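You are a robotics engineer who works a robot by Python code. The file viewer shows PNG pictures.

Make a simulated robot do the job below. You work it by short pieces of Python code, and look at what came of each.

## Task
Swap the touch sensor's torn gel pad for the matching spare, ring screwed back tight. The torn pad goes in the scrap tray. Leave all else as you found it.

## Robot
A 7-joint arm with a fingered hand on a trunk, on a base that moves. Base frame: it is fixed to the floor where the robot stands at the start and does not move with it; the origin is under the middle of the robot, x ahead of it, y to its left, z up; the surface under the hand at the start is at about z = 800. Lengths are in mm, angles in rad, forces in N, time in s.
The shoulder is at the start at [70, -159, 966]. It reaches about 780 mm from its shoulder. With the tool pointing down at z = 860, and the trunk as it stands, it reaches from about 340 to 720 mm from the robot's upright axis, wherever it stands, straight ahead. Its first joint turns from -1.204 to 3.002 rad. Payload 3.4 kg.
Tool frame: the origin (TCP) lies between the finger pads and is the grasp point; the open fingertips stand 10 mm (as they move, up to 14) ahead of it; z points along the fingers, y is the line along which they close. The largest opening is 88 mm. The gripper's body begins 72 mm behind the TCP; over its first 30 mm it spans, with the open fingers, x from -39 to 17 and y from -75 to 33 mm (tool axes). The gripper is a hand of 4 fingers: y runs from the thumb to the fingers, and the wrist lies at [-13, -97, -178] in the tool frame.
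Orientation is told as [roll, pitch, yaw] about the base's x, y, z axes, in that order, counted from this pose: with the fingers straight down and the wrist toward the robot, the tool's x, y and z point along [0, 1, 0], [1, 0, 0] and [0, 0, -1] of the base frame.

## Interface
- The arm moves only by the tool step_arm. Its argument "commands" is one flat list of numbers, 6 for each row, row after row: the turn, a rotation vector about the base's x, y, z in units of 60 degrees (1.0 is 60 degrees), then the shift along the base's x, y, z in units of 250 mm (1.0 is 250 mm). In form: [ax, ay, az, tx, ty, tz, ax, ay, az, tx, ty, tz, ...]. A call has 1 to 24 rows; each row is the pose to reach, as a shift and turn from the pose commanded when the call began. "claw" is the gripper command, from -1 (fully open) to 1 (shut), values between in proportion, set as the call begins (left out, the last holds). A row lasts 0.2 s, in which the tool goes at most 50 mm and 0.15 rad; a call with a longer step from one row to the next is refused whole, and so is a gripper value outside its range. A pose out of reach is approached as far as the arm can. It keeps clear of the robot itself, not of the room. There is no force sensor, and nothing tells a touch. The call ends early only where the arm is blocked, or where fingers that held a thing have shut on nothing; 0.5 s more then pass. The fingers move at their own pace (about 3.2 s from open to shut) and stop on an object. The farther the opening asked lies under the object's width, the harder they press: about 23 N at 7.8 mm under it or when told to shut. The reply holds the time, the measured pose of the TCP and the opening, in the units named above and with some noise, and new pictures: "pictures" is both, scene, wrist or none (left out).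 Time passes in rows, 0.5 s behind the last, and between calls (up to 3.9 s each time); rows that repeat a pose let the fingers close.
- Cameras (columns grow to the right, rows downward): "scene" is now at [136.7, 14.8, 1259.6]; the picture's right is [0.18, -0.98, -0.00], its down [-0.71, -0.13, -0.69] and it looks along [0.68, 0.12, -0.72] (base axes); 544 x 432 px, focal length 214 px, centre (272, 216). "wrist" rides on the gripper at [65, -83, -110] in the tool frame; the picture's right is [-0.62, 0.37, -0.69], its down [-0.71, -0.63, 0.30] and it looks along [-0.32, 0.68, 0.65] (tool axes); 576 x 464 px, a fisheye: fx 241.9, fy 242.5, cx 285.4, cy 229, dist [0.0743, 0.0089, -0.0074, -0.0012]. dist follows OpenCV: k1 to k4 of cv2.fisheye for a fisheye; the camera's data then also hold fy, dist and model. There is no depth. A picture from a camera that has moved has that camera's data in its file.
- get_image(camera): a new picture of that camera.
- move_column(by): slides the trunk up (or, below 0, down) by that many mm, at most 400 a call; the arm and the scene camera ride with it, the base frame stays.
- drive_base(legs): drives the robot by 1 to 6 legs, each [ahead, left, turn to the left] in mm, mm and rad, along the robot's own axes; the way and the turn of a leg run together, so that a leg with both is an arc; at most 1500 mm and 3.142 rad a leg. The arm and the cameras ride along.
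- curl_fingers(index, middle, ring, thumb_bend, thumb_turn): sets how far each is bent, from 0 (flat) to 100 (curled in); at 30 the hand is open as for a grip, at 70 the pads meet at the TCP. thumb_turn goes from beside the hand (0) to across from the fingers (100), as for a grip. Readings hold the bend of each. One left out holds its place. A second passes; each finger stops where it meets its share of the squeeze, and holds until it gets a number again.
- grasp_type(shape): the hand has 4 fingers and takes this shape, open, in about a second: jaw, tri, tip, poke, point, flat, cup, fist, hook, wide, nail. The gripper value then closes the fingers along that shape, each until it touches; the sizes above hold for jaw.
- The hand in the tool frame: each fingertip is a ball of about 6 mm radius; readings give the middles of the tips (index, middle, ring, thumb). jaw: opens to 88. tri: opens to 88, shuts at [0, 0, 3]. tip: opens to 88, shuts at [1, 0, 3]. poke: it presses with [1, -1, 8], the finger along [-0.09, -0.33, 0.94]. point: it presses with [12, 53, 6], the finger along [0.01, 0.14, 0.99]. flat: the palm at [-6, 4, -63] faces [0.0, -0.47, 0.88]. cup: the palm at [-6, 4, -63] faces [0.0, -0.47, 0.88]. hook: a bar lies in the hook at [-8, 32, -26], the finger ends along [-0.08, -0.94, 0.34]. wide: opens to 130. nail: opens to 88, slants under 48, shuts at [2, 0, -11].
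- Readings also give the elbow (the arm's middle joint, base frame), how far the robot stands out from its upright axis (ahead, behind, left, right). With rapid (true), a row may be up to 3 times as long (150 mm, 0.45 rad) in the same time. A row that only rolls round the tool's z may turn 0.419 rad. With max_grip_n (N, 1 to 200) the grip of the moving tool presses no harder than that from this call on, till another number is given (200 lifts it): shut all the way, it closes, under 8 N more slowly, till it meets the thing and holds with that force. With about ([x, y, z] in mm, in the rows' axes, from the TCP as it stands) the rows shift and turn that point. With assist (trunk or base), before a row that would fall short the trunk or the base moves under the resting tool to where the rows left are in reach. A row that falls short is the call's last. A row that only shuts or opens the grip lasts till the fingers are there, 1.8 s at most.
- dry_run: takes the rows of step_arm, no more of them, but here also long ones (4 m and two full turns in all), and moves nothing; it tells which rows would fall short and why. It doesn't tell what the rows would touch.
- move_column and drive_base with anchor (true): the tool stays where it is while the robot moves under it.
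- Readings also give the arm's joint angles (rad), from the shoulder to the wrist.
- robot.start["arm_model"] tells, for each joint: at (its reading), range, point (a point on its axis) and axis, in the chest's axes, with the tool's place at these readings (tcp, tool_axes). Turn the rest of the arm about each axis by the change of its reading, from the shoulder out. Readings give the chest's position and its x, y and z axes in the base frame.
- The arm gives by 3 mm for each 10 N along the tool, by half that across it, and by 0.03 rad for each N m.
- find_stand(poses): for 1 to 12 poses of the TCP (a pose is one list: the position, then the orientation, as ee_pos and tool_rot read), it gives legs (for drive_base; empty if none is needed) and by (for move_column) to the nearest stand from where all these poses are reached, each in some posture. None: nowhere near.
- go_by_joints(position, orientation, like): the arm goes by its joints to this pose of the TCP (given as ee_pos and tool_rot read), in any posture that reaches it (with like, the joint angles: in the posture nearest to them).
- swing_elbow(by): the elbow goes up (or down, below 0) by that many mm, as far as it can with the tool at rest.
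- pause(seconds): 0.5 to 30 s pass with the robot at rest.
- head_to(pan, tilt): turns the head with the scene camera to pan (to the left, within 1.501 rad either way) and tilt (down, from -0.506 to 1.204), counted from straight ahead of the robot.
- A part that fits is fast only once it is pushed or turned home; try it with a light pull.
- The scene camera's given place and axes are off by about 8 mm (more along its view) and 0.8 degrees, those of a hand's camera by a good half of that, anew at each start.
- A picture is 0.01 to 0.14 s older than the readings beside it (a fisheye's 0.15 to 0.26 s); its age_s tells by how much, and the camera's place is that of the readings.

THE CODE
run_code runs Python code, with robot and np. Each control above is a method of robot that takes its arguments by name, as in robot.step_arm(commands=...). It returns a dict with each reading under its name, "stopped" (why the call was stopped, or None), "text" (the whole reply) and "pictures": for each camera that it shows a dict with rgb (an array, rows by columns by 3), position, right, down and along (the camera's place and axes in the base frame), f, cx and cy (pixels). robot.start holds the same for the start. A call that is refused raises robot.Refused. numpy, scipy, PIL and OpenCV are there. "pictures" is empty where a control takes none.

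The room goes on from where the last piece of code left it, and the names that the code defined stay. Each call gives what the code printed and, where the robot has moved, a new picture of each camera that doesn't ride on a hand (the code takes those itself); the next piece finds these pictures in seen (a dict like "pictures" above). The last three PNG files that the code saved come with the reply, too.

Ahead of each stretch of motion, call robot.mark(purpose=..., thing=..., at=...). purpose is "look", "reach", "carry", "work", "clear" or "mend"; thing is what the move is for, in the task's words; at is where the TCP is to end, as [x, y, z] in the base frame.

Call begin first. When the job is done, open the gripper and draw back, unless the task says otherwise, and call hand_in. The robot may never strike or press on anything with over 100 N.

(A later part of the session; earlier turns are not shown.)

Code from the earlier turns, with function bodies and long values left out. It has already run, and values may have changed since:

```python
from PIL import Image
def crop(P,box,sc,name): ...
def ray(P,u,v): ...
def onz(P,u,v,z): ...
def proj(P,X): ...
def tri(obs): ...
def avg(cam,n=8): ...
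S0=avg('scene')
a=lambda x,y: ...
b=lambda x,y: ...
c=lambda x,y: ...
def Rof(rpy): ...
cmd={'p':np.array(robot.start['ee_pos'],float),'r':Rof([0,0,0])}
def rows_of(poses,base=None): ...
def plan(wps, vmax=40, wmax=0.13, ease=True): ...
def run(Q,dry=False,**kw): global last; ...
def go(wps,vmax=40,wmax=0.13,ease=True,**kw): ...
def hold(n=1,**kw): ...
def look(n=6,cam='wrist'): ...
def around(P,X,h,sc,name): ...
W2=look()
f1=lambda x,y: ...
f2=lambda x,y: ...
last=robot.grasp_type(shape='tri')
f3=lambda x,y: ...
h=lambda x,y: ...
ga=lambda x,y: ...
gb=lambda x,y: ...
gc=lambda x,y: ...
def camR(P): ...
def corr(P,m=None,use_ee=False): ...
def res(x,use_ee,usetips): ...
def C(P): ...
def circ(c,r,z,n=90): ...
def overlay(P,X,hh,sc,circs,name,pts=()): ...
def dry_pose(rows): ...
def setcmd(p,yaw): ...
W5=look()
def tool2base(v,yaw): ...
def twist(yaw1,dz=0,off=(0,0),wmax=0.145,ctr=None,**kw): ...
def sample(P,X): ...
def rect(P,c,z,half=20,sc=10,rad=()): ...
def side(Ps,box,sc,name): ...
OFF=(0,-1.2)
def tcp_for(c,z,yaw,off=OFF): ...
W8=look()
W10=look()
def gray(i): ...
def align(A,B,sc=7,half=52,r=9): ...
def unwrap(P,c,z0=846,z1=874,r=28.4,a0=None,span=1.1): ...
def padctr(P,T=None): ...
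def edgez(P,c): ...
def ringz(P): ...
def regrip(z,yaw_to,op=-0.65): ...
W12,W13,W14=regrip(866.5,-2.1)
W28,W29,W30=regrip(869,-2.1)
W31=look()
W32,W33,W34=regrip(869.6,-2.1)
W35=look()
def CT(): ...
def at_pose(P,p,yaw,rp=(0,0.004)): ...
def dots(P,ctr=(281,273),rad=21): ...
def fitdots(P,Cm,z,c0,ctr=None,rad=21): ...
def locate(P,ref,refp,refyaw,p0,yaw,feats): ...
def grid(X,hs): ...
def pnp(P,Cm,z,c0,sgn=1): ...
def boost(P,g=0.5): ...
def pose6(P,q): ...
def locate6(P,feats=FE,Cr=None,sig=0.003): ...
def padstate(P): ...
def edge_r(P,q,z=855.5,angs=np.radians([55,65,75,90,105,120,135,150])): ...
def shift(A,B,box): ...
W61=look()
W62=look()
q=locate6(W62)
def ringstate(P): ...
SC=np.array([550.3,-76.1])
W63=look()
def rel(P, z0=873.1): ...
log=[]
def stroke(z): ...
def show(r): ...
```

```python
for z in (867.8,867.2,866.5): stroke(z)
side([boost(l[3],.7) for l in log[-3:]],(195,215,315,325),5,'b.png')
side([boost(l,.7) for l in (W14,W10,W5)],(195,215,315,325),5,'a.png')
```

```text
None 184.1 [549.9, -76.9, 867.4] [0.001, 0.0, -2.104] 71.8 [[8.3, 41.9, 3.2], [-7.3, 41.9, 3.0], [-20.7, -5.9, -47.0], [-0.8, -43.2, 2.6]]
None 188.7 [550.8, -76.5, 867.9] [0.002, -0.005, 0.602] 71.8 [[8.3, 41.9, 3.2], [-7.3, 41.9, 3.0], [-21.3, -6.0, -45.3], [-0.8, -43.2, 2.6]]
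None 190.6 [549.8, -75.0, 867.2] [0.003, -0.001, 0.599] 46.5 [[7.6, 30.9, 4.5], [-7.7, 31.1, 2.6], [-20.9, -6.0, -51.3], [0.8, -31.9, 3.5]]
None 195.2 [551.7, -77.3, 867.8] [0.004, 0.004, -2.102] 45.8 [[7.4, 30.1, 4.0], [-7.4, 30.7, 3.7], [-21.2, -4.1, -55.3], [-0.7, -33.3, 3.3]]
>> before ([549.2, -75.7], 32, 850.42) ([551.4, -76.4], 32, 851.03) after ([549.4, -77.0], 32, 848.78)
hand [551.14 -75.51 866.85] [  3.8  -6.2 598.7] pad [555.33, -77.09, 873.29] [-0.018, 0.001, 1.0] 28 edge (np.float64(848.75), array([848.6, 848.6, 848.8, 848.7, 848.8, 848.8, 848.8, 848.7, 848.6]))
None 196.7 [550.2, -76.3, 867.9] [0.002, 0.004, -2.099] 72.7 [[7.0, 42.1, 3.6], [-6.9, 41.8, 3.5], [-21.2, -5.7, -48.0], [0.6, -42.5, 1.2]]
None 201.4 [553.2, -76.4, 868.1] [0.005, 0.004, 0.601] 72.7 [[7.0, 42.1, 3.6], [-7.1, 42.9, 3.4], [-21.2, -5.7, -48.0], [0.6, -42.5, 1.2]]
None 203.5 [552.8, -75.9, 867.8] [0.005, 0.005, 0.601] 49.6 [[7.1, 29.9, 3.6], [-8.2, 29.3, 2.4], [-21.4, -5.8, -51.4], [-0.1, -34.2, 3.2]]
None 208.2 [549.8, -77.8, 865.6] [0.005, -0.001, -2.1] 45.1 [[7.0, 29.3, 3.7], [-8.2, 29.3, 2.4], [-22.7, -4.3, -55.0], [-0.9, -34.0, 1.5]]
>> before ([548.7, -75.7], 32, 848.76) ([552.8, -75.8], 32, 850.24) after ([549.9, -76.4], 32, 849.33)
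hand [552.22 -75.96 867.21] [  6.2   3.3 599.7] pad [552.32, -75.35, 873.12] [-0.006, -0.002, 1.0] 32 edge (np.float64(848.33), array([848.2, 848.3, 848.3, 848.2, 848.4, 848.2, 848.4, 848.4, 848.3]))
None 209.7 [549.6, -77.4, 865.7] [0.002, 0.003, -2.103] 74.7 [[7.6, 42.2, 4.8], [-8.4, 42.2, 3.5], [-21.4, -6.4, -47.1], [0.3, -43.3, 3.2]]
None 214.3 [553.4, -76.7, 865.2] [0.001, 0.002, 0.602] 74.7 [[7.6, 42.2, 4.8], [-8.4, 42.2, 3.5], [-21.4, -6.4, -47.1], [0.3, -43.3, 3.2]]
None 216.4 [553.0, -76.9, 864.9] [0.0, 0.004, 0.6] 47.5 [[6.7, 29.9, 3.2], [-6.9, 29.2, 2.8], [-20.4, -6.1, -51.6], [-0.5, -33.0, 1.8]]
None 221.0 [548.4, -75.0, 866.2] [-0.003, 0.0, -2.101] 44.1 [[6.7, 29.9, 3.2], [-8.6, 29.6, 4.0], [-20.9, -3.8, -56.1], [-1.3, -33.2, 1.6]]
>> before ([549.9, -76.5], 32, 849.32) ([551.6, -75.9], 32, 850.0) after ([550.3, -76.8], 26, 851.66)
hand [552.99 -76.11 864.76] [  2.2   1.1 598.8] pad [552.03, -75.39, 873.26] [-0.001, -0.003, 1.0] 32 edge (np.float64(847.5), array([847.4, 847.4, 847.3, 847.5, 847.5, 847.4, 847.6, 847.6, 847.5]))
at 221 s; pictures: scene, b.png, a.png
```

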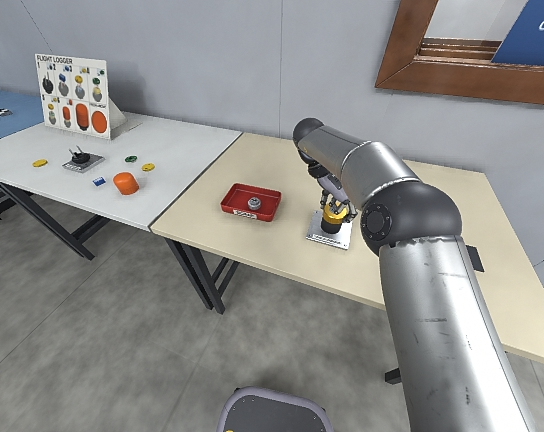

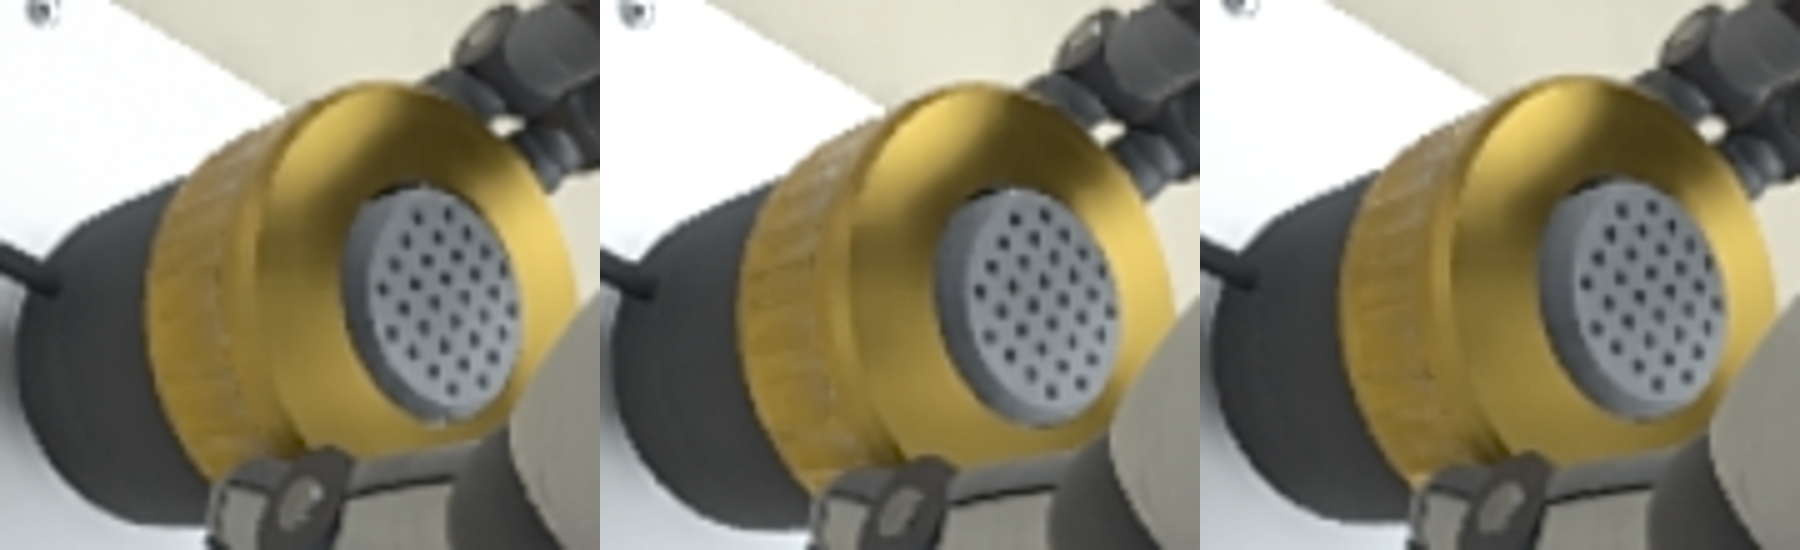

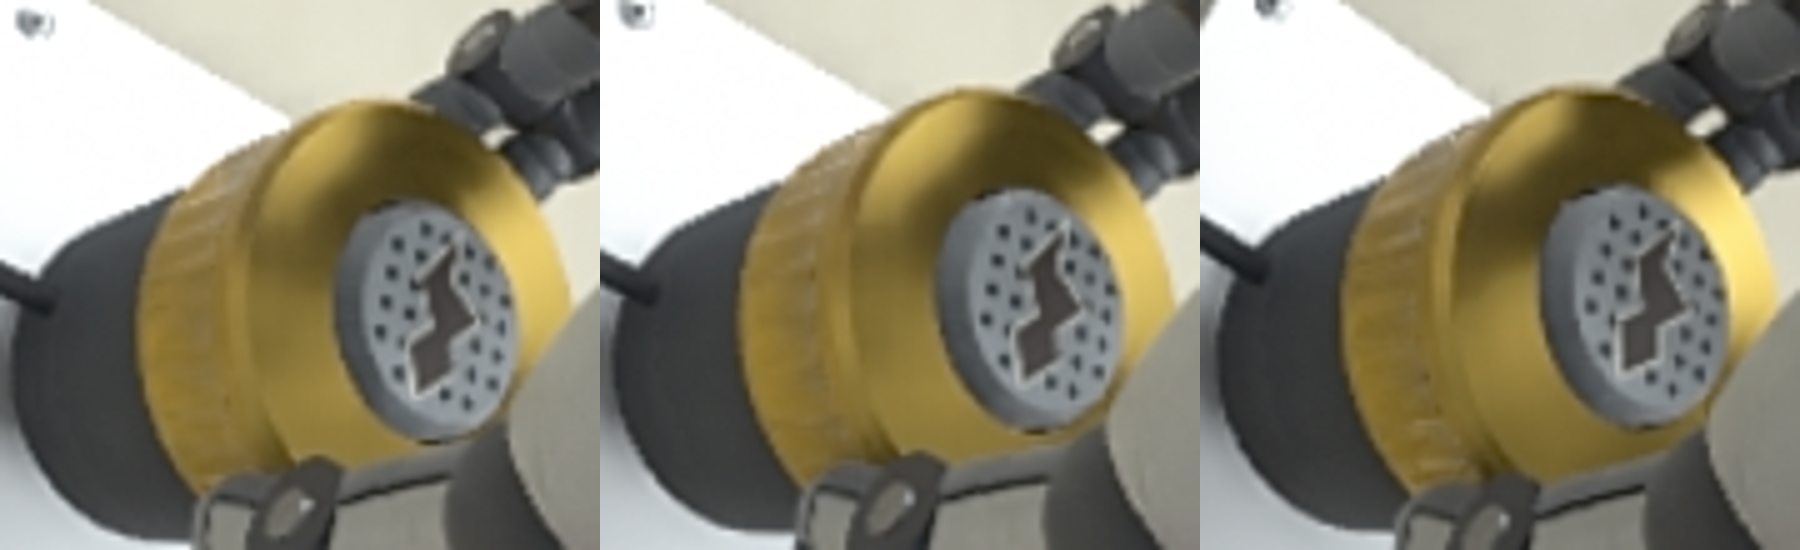

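```python
A,B,D=regrip(865.8,0.6);ringstate(B)
seg=[D]
for y in (-0.9,-1.5,-2.1):
    twist(y,dz=-0.3,off=OFF);seg.append(look())
    err=last['tool_rot'][2]-y;ft=np.array(last['fingertips']);print('err',round(err,3),'skew',round((ft[0,0]+ft[1,0])/2-ft[3,0],1))
    if err>0.015: break
side([boost(l,.7) for l in seg],(195,215,315,325),4,'b.png')
```

```text
None 222.6 [552.0, -76.6, 865.9] [-0.004, 0.004, -2.098] 72.3 [[7.0, 41.9, 2.6], [-6.0, 43.0, 3.4], [-21.1, -6.1, -47.3], [-0.5, -42.8, 1.4]]
None 227.3 [551.5, -76.1, 865.8] [-0.003, -0.002, 0.6] 72.0 [[7.0, 41.9, 2.6], [-6.0, 43.0, 3.4], [-21.1, -6.1, -47.3], [-0.5, -42.8, 1.4]]
None 229.2 [551.2, -76.6, 866.9] [-0.003, -0.002, 0.6] 46.5 [[8.7, 31.1, 3.7], [-7.1, 31.6, 2.4], [-21.0, -5.4, -51.4], [0.0, -32.1, 2.4]]
hand [552.09 -75.97 865.1 ] [ -1.7  -2.8 598. ] pad [551.8, -75.28, 873.44] [-0.01, 0.001, 1.0] 32 edge (np.float64(846.77), array([846.6, 846.5, 846.7, 846.8, 846.8, 846.9, 846.9, 846.8, 846.7]))
None 232.3 [550.9, -76.4, 866.4] [0.001, 0.001, -0.905] 46.0 [[8.7, 31.1, 3.7], [-7.1, 31.6, 2.4], [-21.6, -3.7, -55.3], [-1.6, -32.0, 3.3]]
err -0.005 skew 2.4
None 234.0 [549.5, -75.4, 864.8] [0.002, 0.004, -1.5] 45.0 [[8.7, 31.1, 3.7], [-7.1, 31.6, 2.4], [-21.6, -3.7, -55.3], [-0.7, -31.4, 2.5]]
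err 0.0 skew 1.5
None 235.9 [550.0, -75.7, 864.4] [0.006, 0.002, -2.092] 44.0 [[7.8, 30.6, 3.0], [-5.6, 30.5, 2.8], [-21.6, -3.7, -55.3], [-3.8, -32.8, 1.8]]
err 0.008 skew 4.9
at 236 s; pictures: scene, b.png
```

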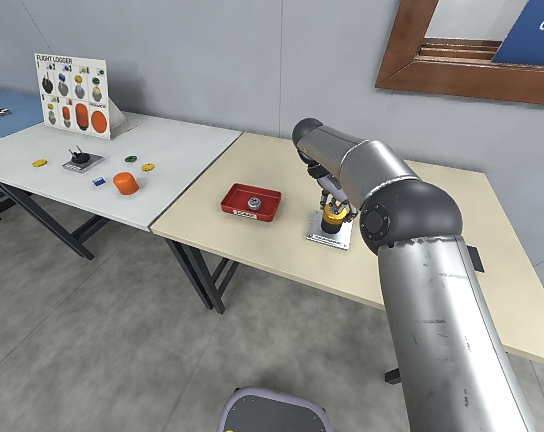

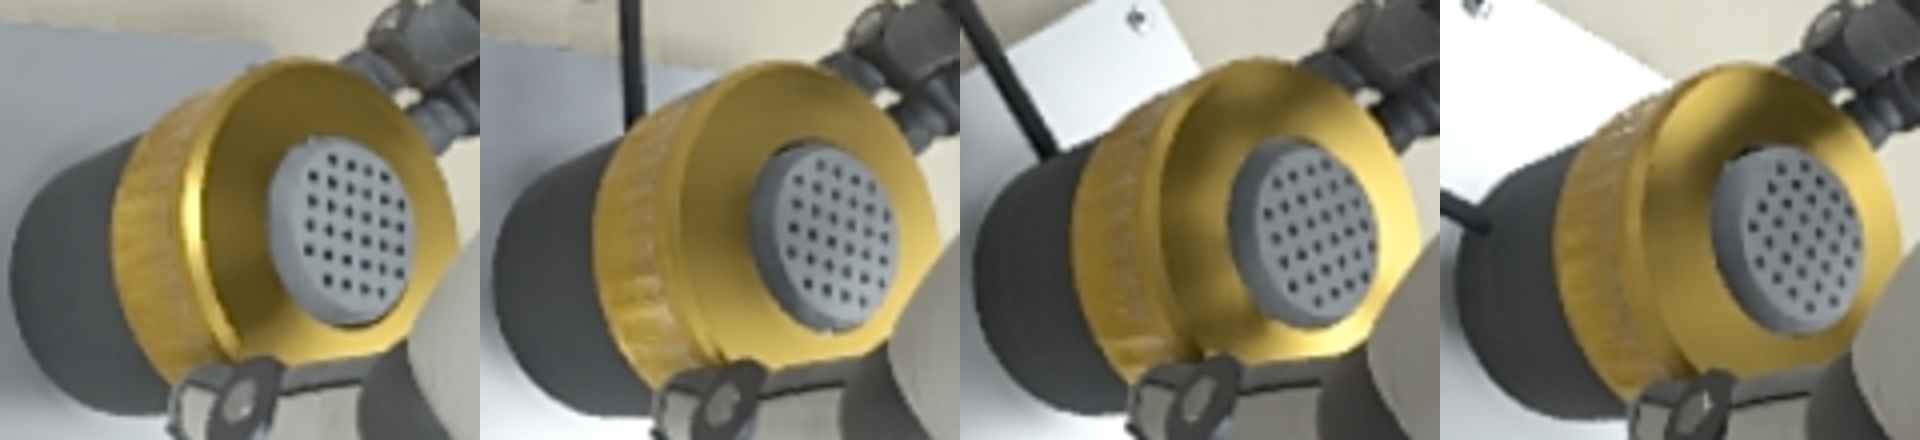

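```python
A,B,D=regrip(865,-0.8)
seg=[D]
def load():
    err=last['tool_rot'][2]-cmd['yaw'];ft=np.array(last['fingertips']);print('err',round(err,3),'skew',round((ft[0,0]+ft[1,0])/2-ft[3,0],1))
load()
twist(-1.3,dz=-0.2,off=OFF,wmax=0.1);seg.append(look());load()
for P in seg: print(P['cmd'][1],(locate6(P)[3:]*1000).round(1))
side([boost(l,.7) for l in seg],(195,205,335,345),6,'b.png')
```

```text
None 237.4 [549.3, -77.3, 864.7] [0.004, 0.0, -2.101] 72.0 [[6.5, 42.7, 2.9], [-7.2, 42.2, 4.4], [-21.2, -6.3, -47.2], [0.2, -42.5, 2.3]]
None 239.9 [551.3, -78.1, 865.9] [-0.006, 0.002, -0.801] 71.5 [[6.5, 42.7, 2.9], [-7.2, 42.2, 4.4], [-21.2, -6.3, -47.2], [0.2, -42.5, 2.3]]
None 241.8 [549.6, -77.3, 865.8] [-0.004, 0.004, -0.801] 46.4 [[7.5, 31.3, 3.1], [-7.2, 31.6, 2.6], [-21.0, -5.9, -52.2], [-0.3, -32.3, 3.0]]
err -0.001 skew 0.4
None 243.7 [549.2, -77.8, 864.9] [0.007, 0.002, -1.279] 41.3 [[10.4, 30.1, 4.4], [-7.6, 29.8, 2.9], [-20.7, -3.8, -55.1], [-9.0, -30.7, 1.5]]
err 0.021 skew 10.4
-0.8 [  -4.    4. -801.]
-1.3 [    7.     2. -1279.]
at 244 s; pictures: scene, b.png
```

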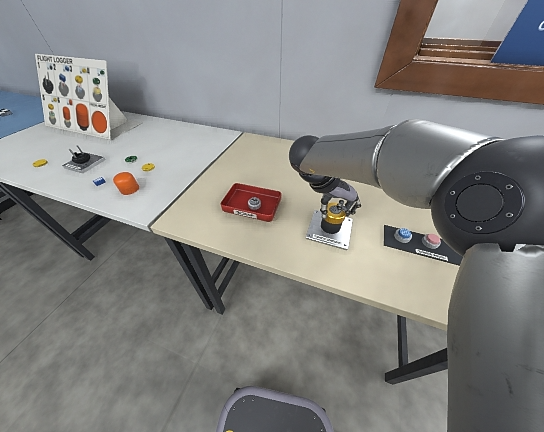

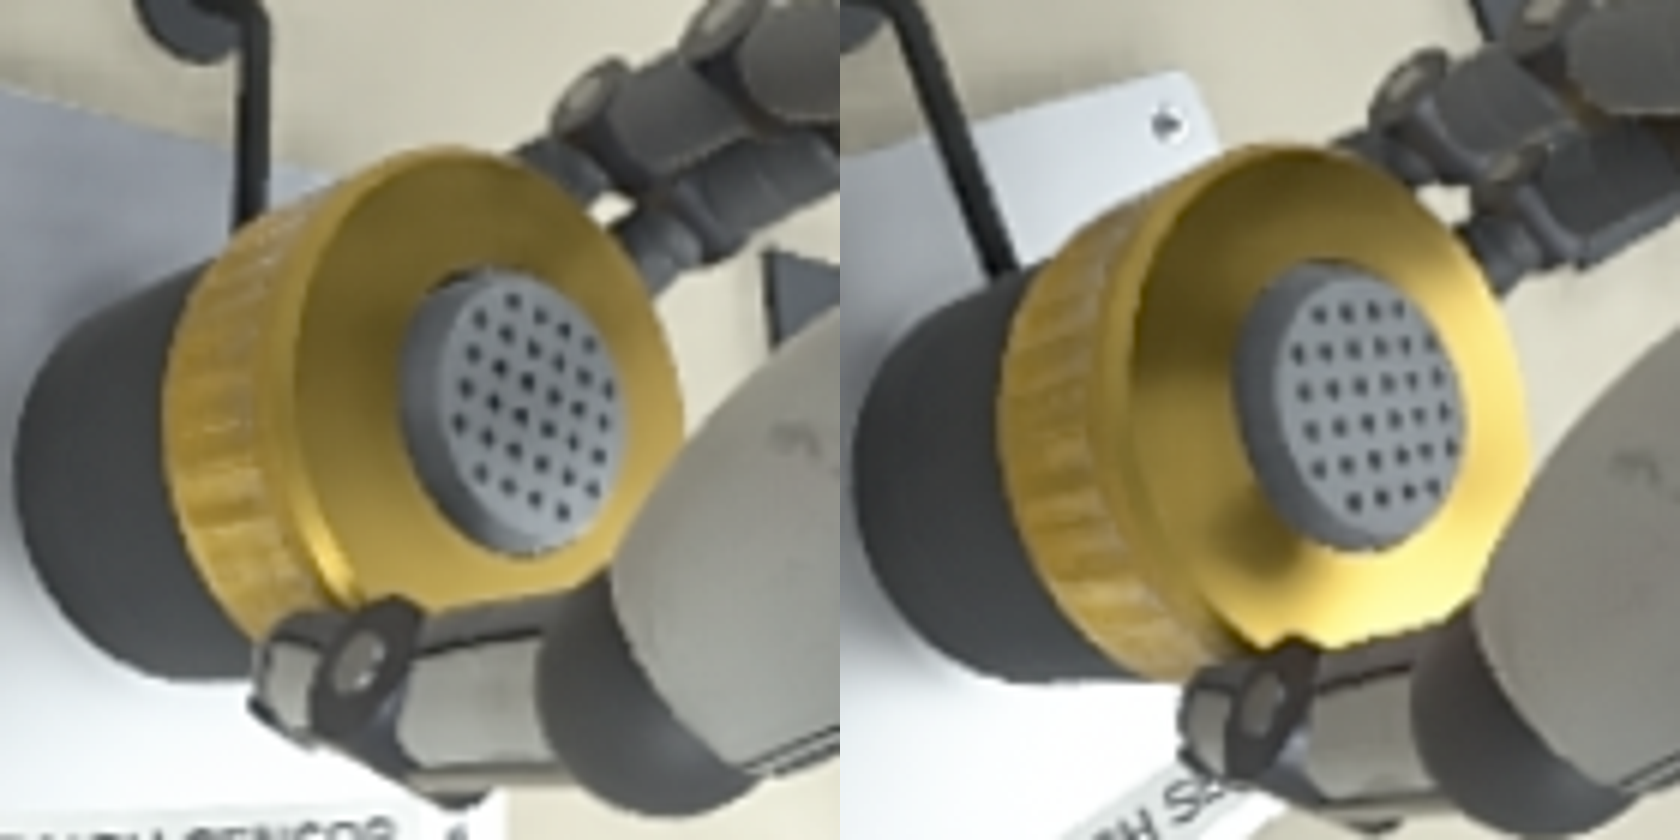

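```python
twist(-1.55,off=OFF,wmax=0.09);seg.append(look());load()
side([boost(l,.7) for l in seg[1:]],(195,205,335,345),6,'b.png')
U=[]
for P in seg:
    Cm=C(P);t,_,n,k=pnp(P,Cm,874.5,(550.5,-76.8));c_=onz(Cm,*proj(Cm,t)[0],874.5)[:2];print(t,n,k,edgez(Cm,c_)[0]);U.append(unwrap(Cm,c_,a0=1.2,span=1.2))
Image.fromarray(np.vstack(U)).save('a.png')
```

```text
None 245.2 [543.2, -77.7, 864.3] [-0.005, -0.001, -1.553] 37.8 [[5.9, 30.6, 3.2], [-9.1, 26.0, 2.7], [-20.7, -3.8, -55.1], [-11.8, -27.8, 1.2]]
err -0.003 skew 10.2
[550.08, -77.39, 874.47] [0.001, 0.007, 1.0] 32 848.23
[550.02, -77.58, 874.36] [0.006, 0.016, 1.0] 32 848.05
[549.6, -76.41, 873.93] [0.01, 0.015, 1.0] 32 848.24
at 245 s; pictures: scene, b.png, a.png
```

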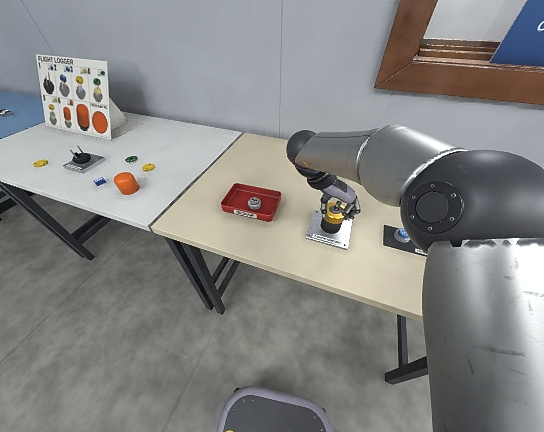

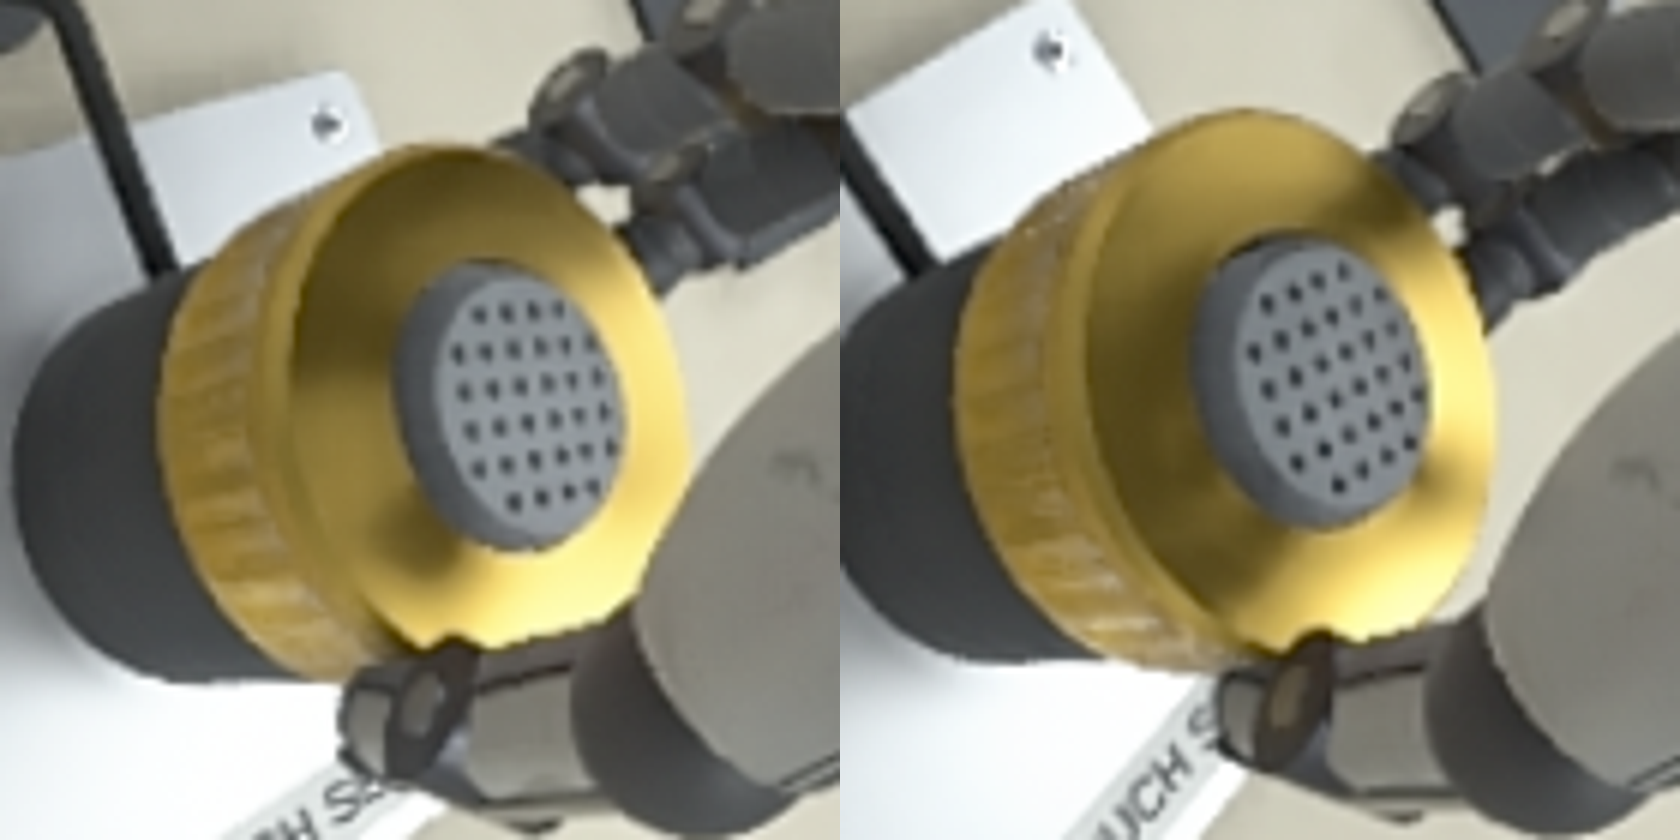

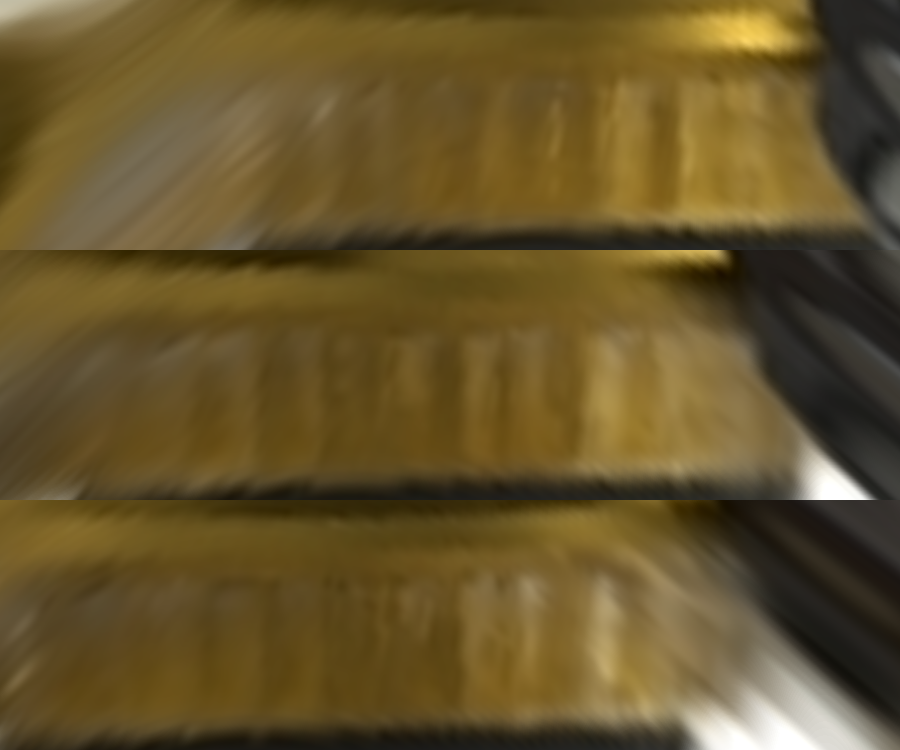

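```python
robot.mark(purpose='clear',thing='ring of the touch sensor',at=[500,-60,985])
hold(1,claw=-1)
W70=look()
assert last['width']>75
p=cmd['p'].copy()
go([[p[0],p[1],900,-1.55],[545,-73,930,-1.45]],vmax=30)
W71=look()
side([W2,W71],(150,205,290,345),6,'b.png')
for P in (W2,W71):
    Cm=C(P);t,_,n,k=pnp(P,Cm,874.5,(550.8,-77));c_=onz(Cm,*proj(Cm,t)[0],874.5)[:2];print(t,n,k,edgez(Cm,c_))
```

```text
None 246.5 [549.7, -76.5, 864.7] [0.0, 0.003, -1.554] 86.9 [[7.1, 47.7, 3.0], [-7.0, 50.6, 3.0], [-21.1, -6.0, -47.2], [-0.2, -50.8, 0.2]]
None 247.9 [545.9, -73.0, 929.9] [0.002, 0.004, -1.455] 80.9 [[7.1, 47.7, 3.0], [-7.0, 50.6, 3.0], [-21.1, -6.0, -47.2], [0.3, -50.1, 1.5]]
[550.63, -78.14, 874.15] [0.005, 0.018, 1.0] 22 (np.float64(846.79), array([846.3, 846.6, 847. , 847.1, 847.1, 846.9, 846.8, 846.7, 846.4]))
[550.4, -77.45, 873.55] [0.007, 0.009, 1.0] 32 (np.float64(847.41), array([846.1, 846.9, 847.3, 847.6, 847.7, 847.6, 847.6, 847.7, 847.9]))
at 248 s; pictures: scene, b.png
```

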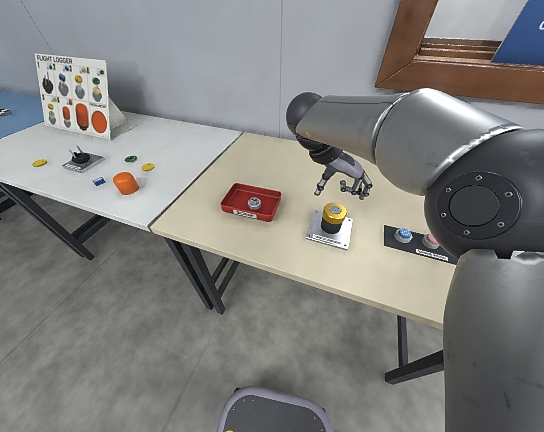

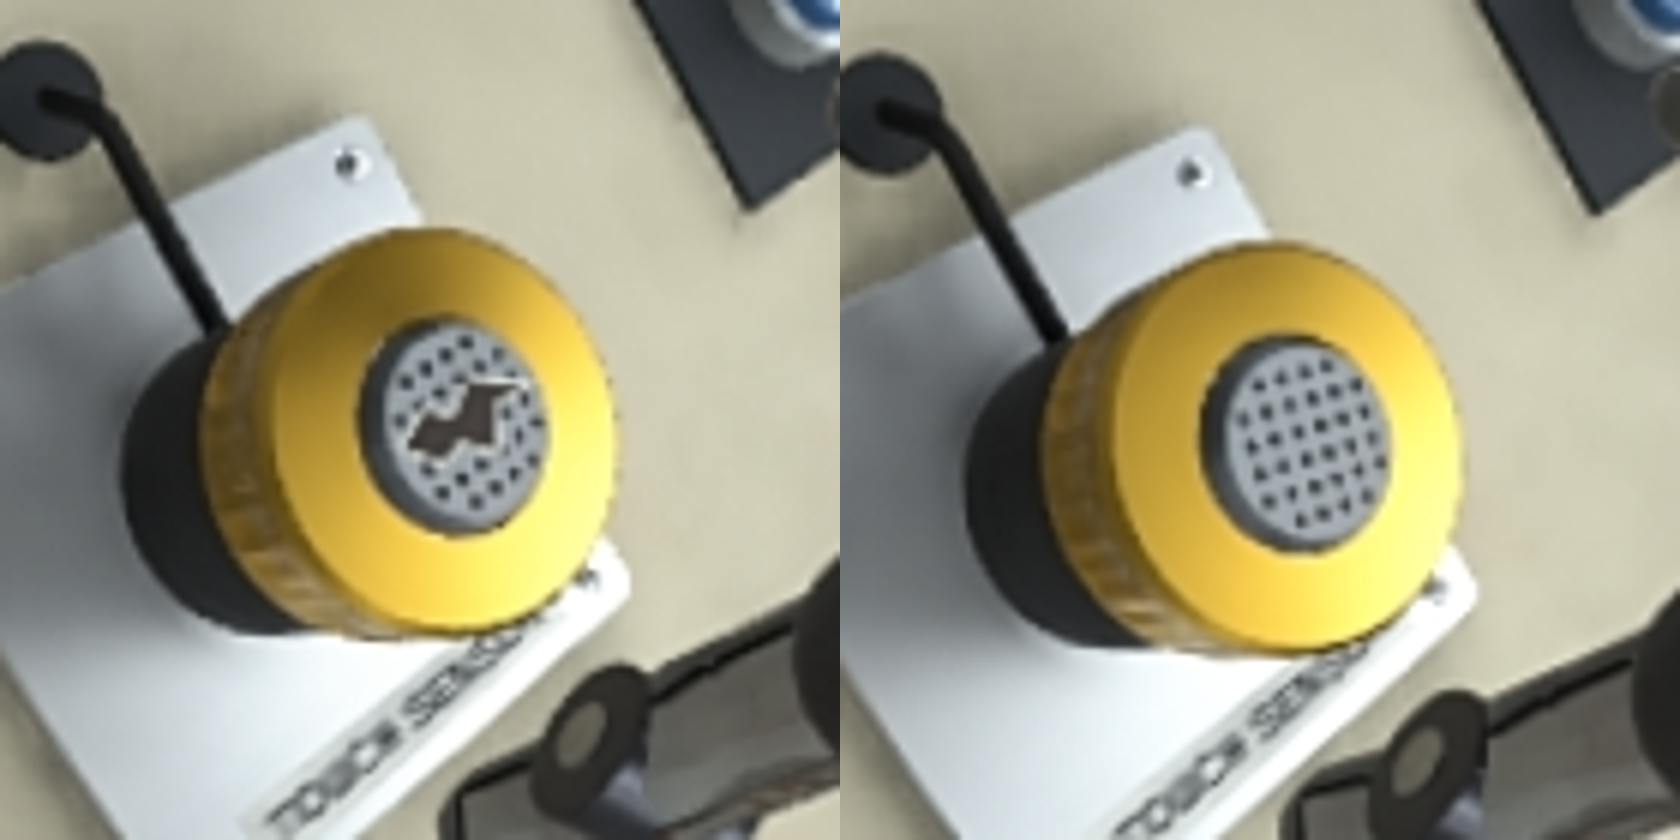

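```python
go([[500,-60,985,-0.6]],vmax=35)
W72=look();S2=avg('scene',4)
crop(W72,(0,0,576,464),2,'a.png')
Image.fromarray(np.vstack([np.array(Image.fromarray(P['rgb']).crop((205,170,500,280)).resize((1475,550),Image.BICUBIC)) for P in (S0,S2)])).save('b.png')
```

```text
None 252.4 [500.0, -61.2, 986.1] [0.002, 0.003, -0.599] 80.9 [[7.1, 47.7, 3.0], [-7.0, 50.6, 3.0], [-21.1, -6.0, -47.2], [0.3, -50.1, 1.5]]
at 253 s; pictures: scene, a.png, b.png
```

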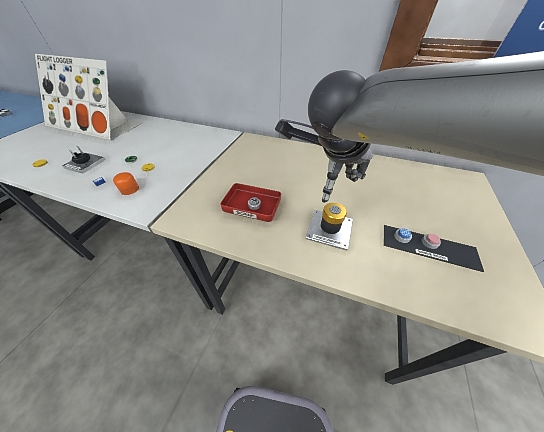

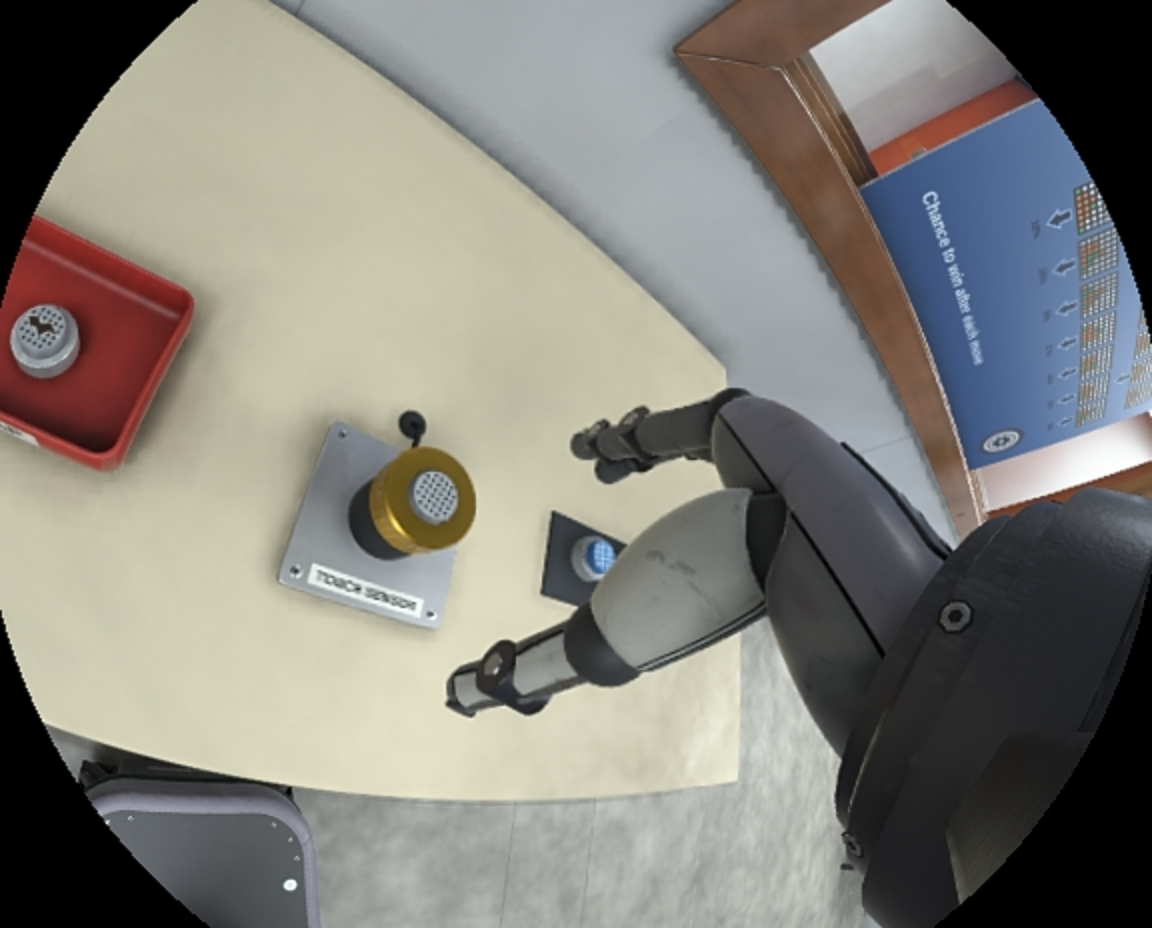

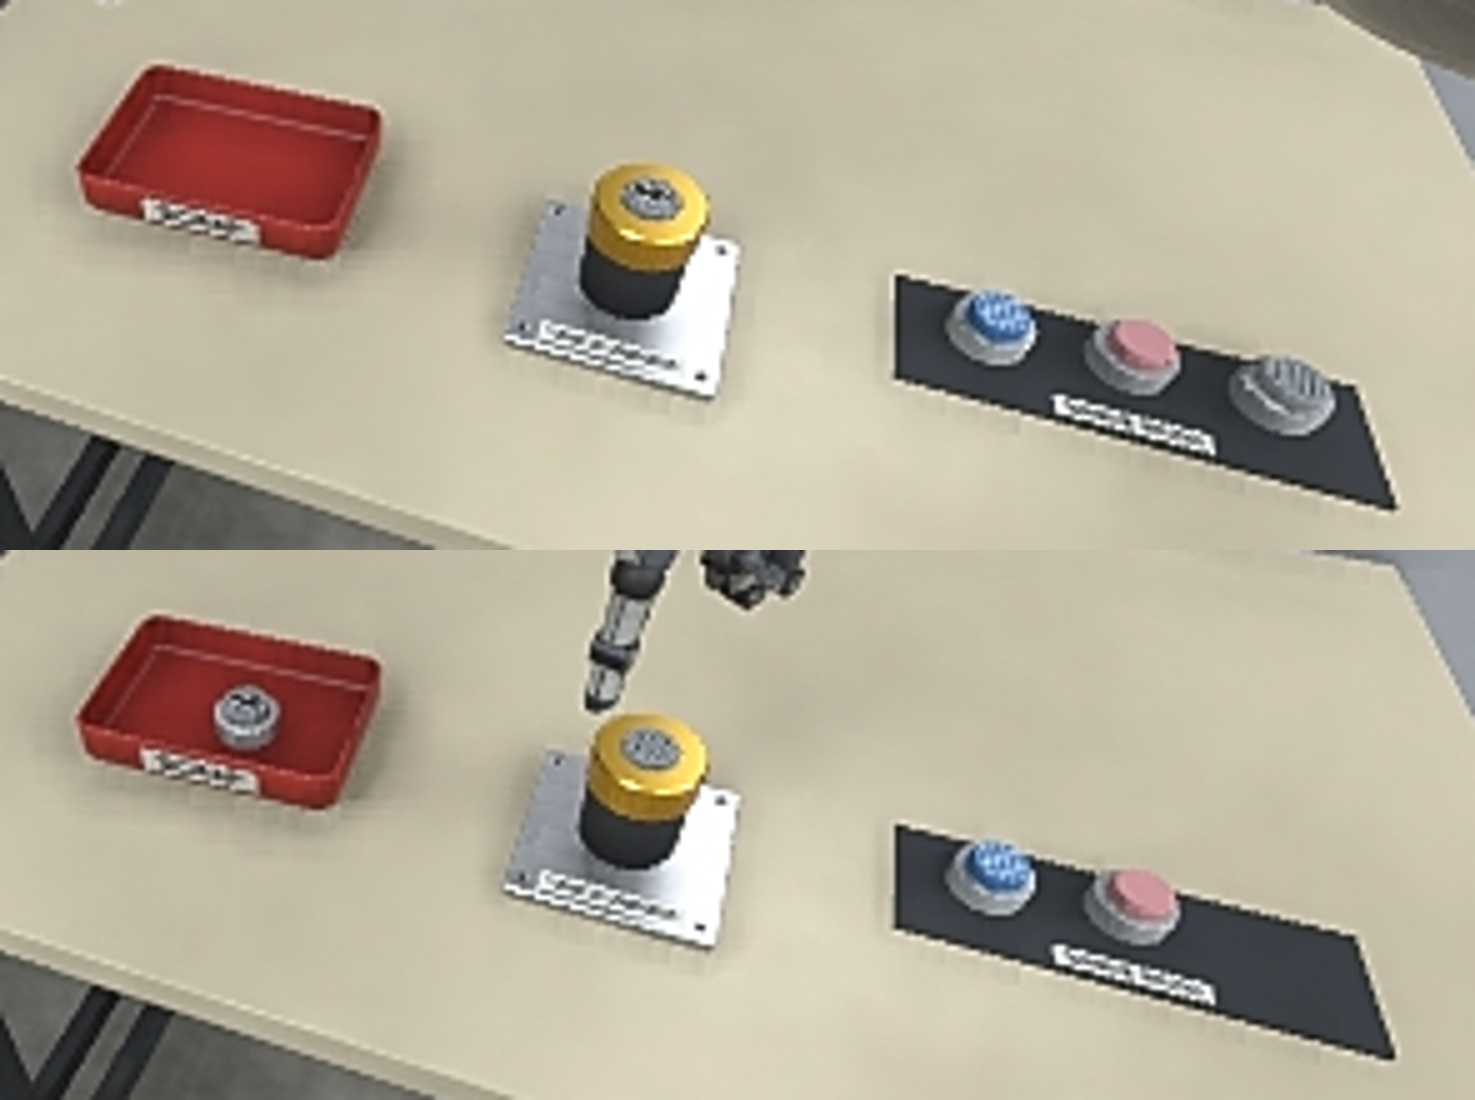

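Request:
hand_in()

```text
Handed in.
```

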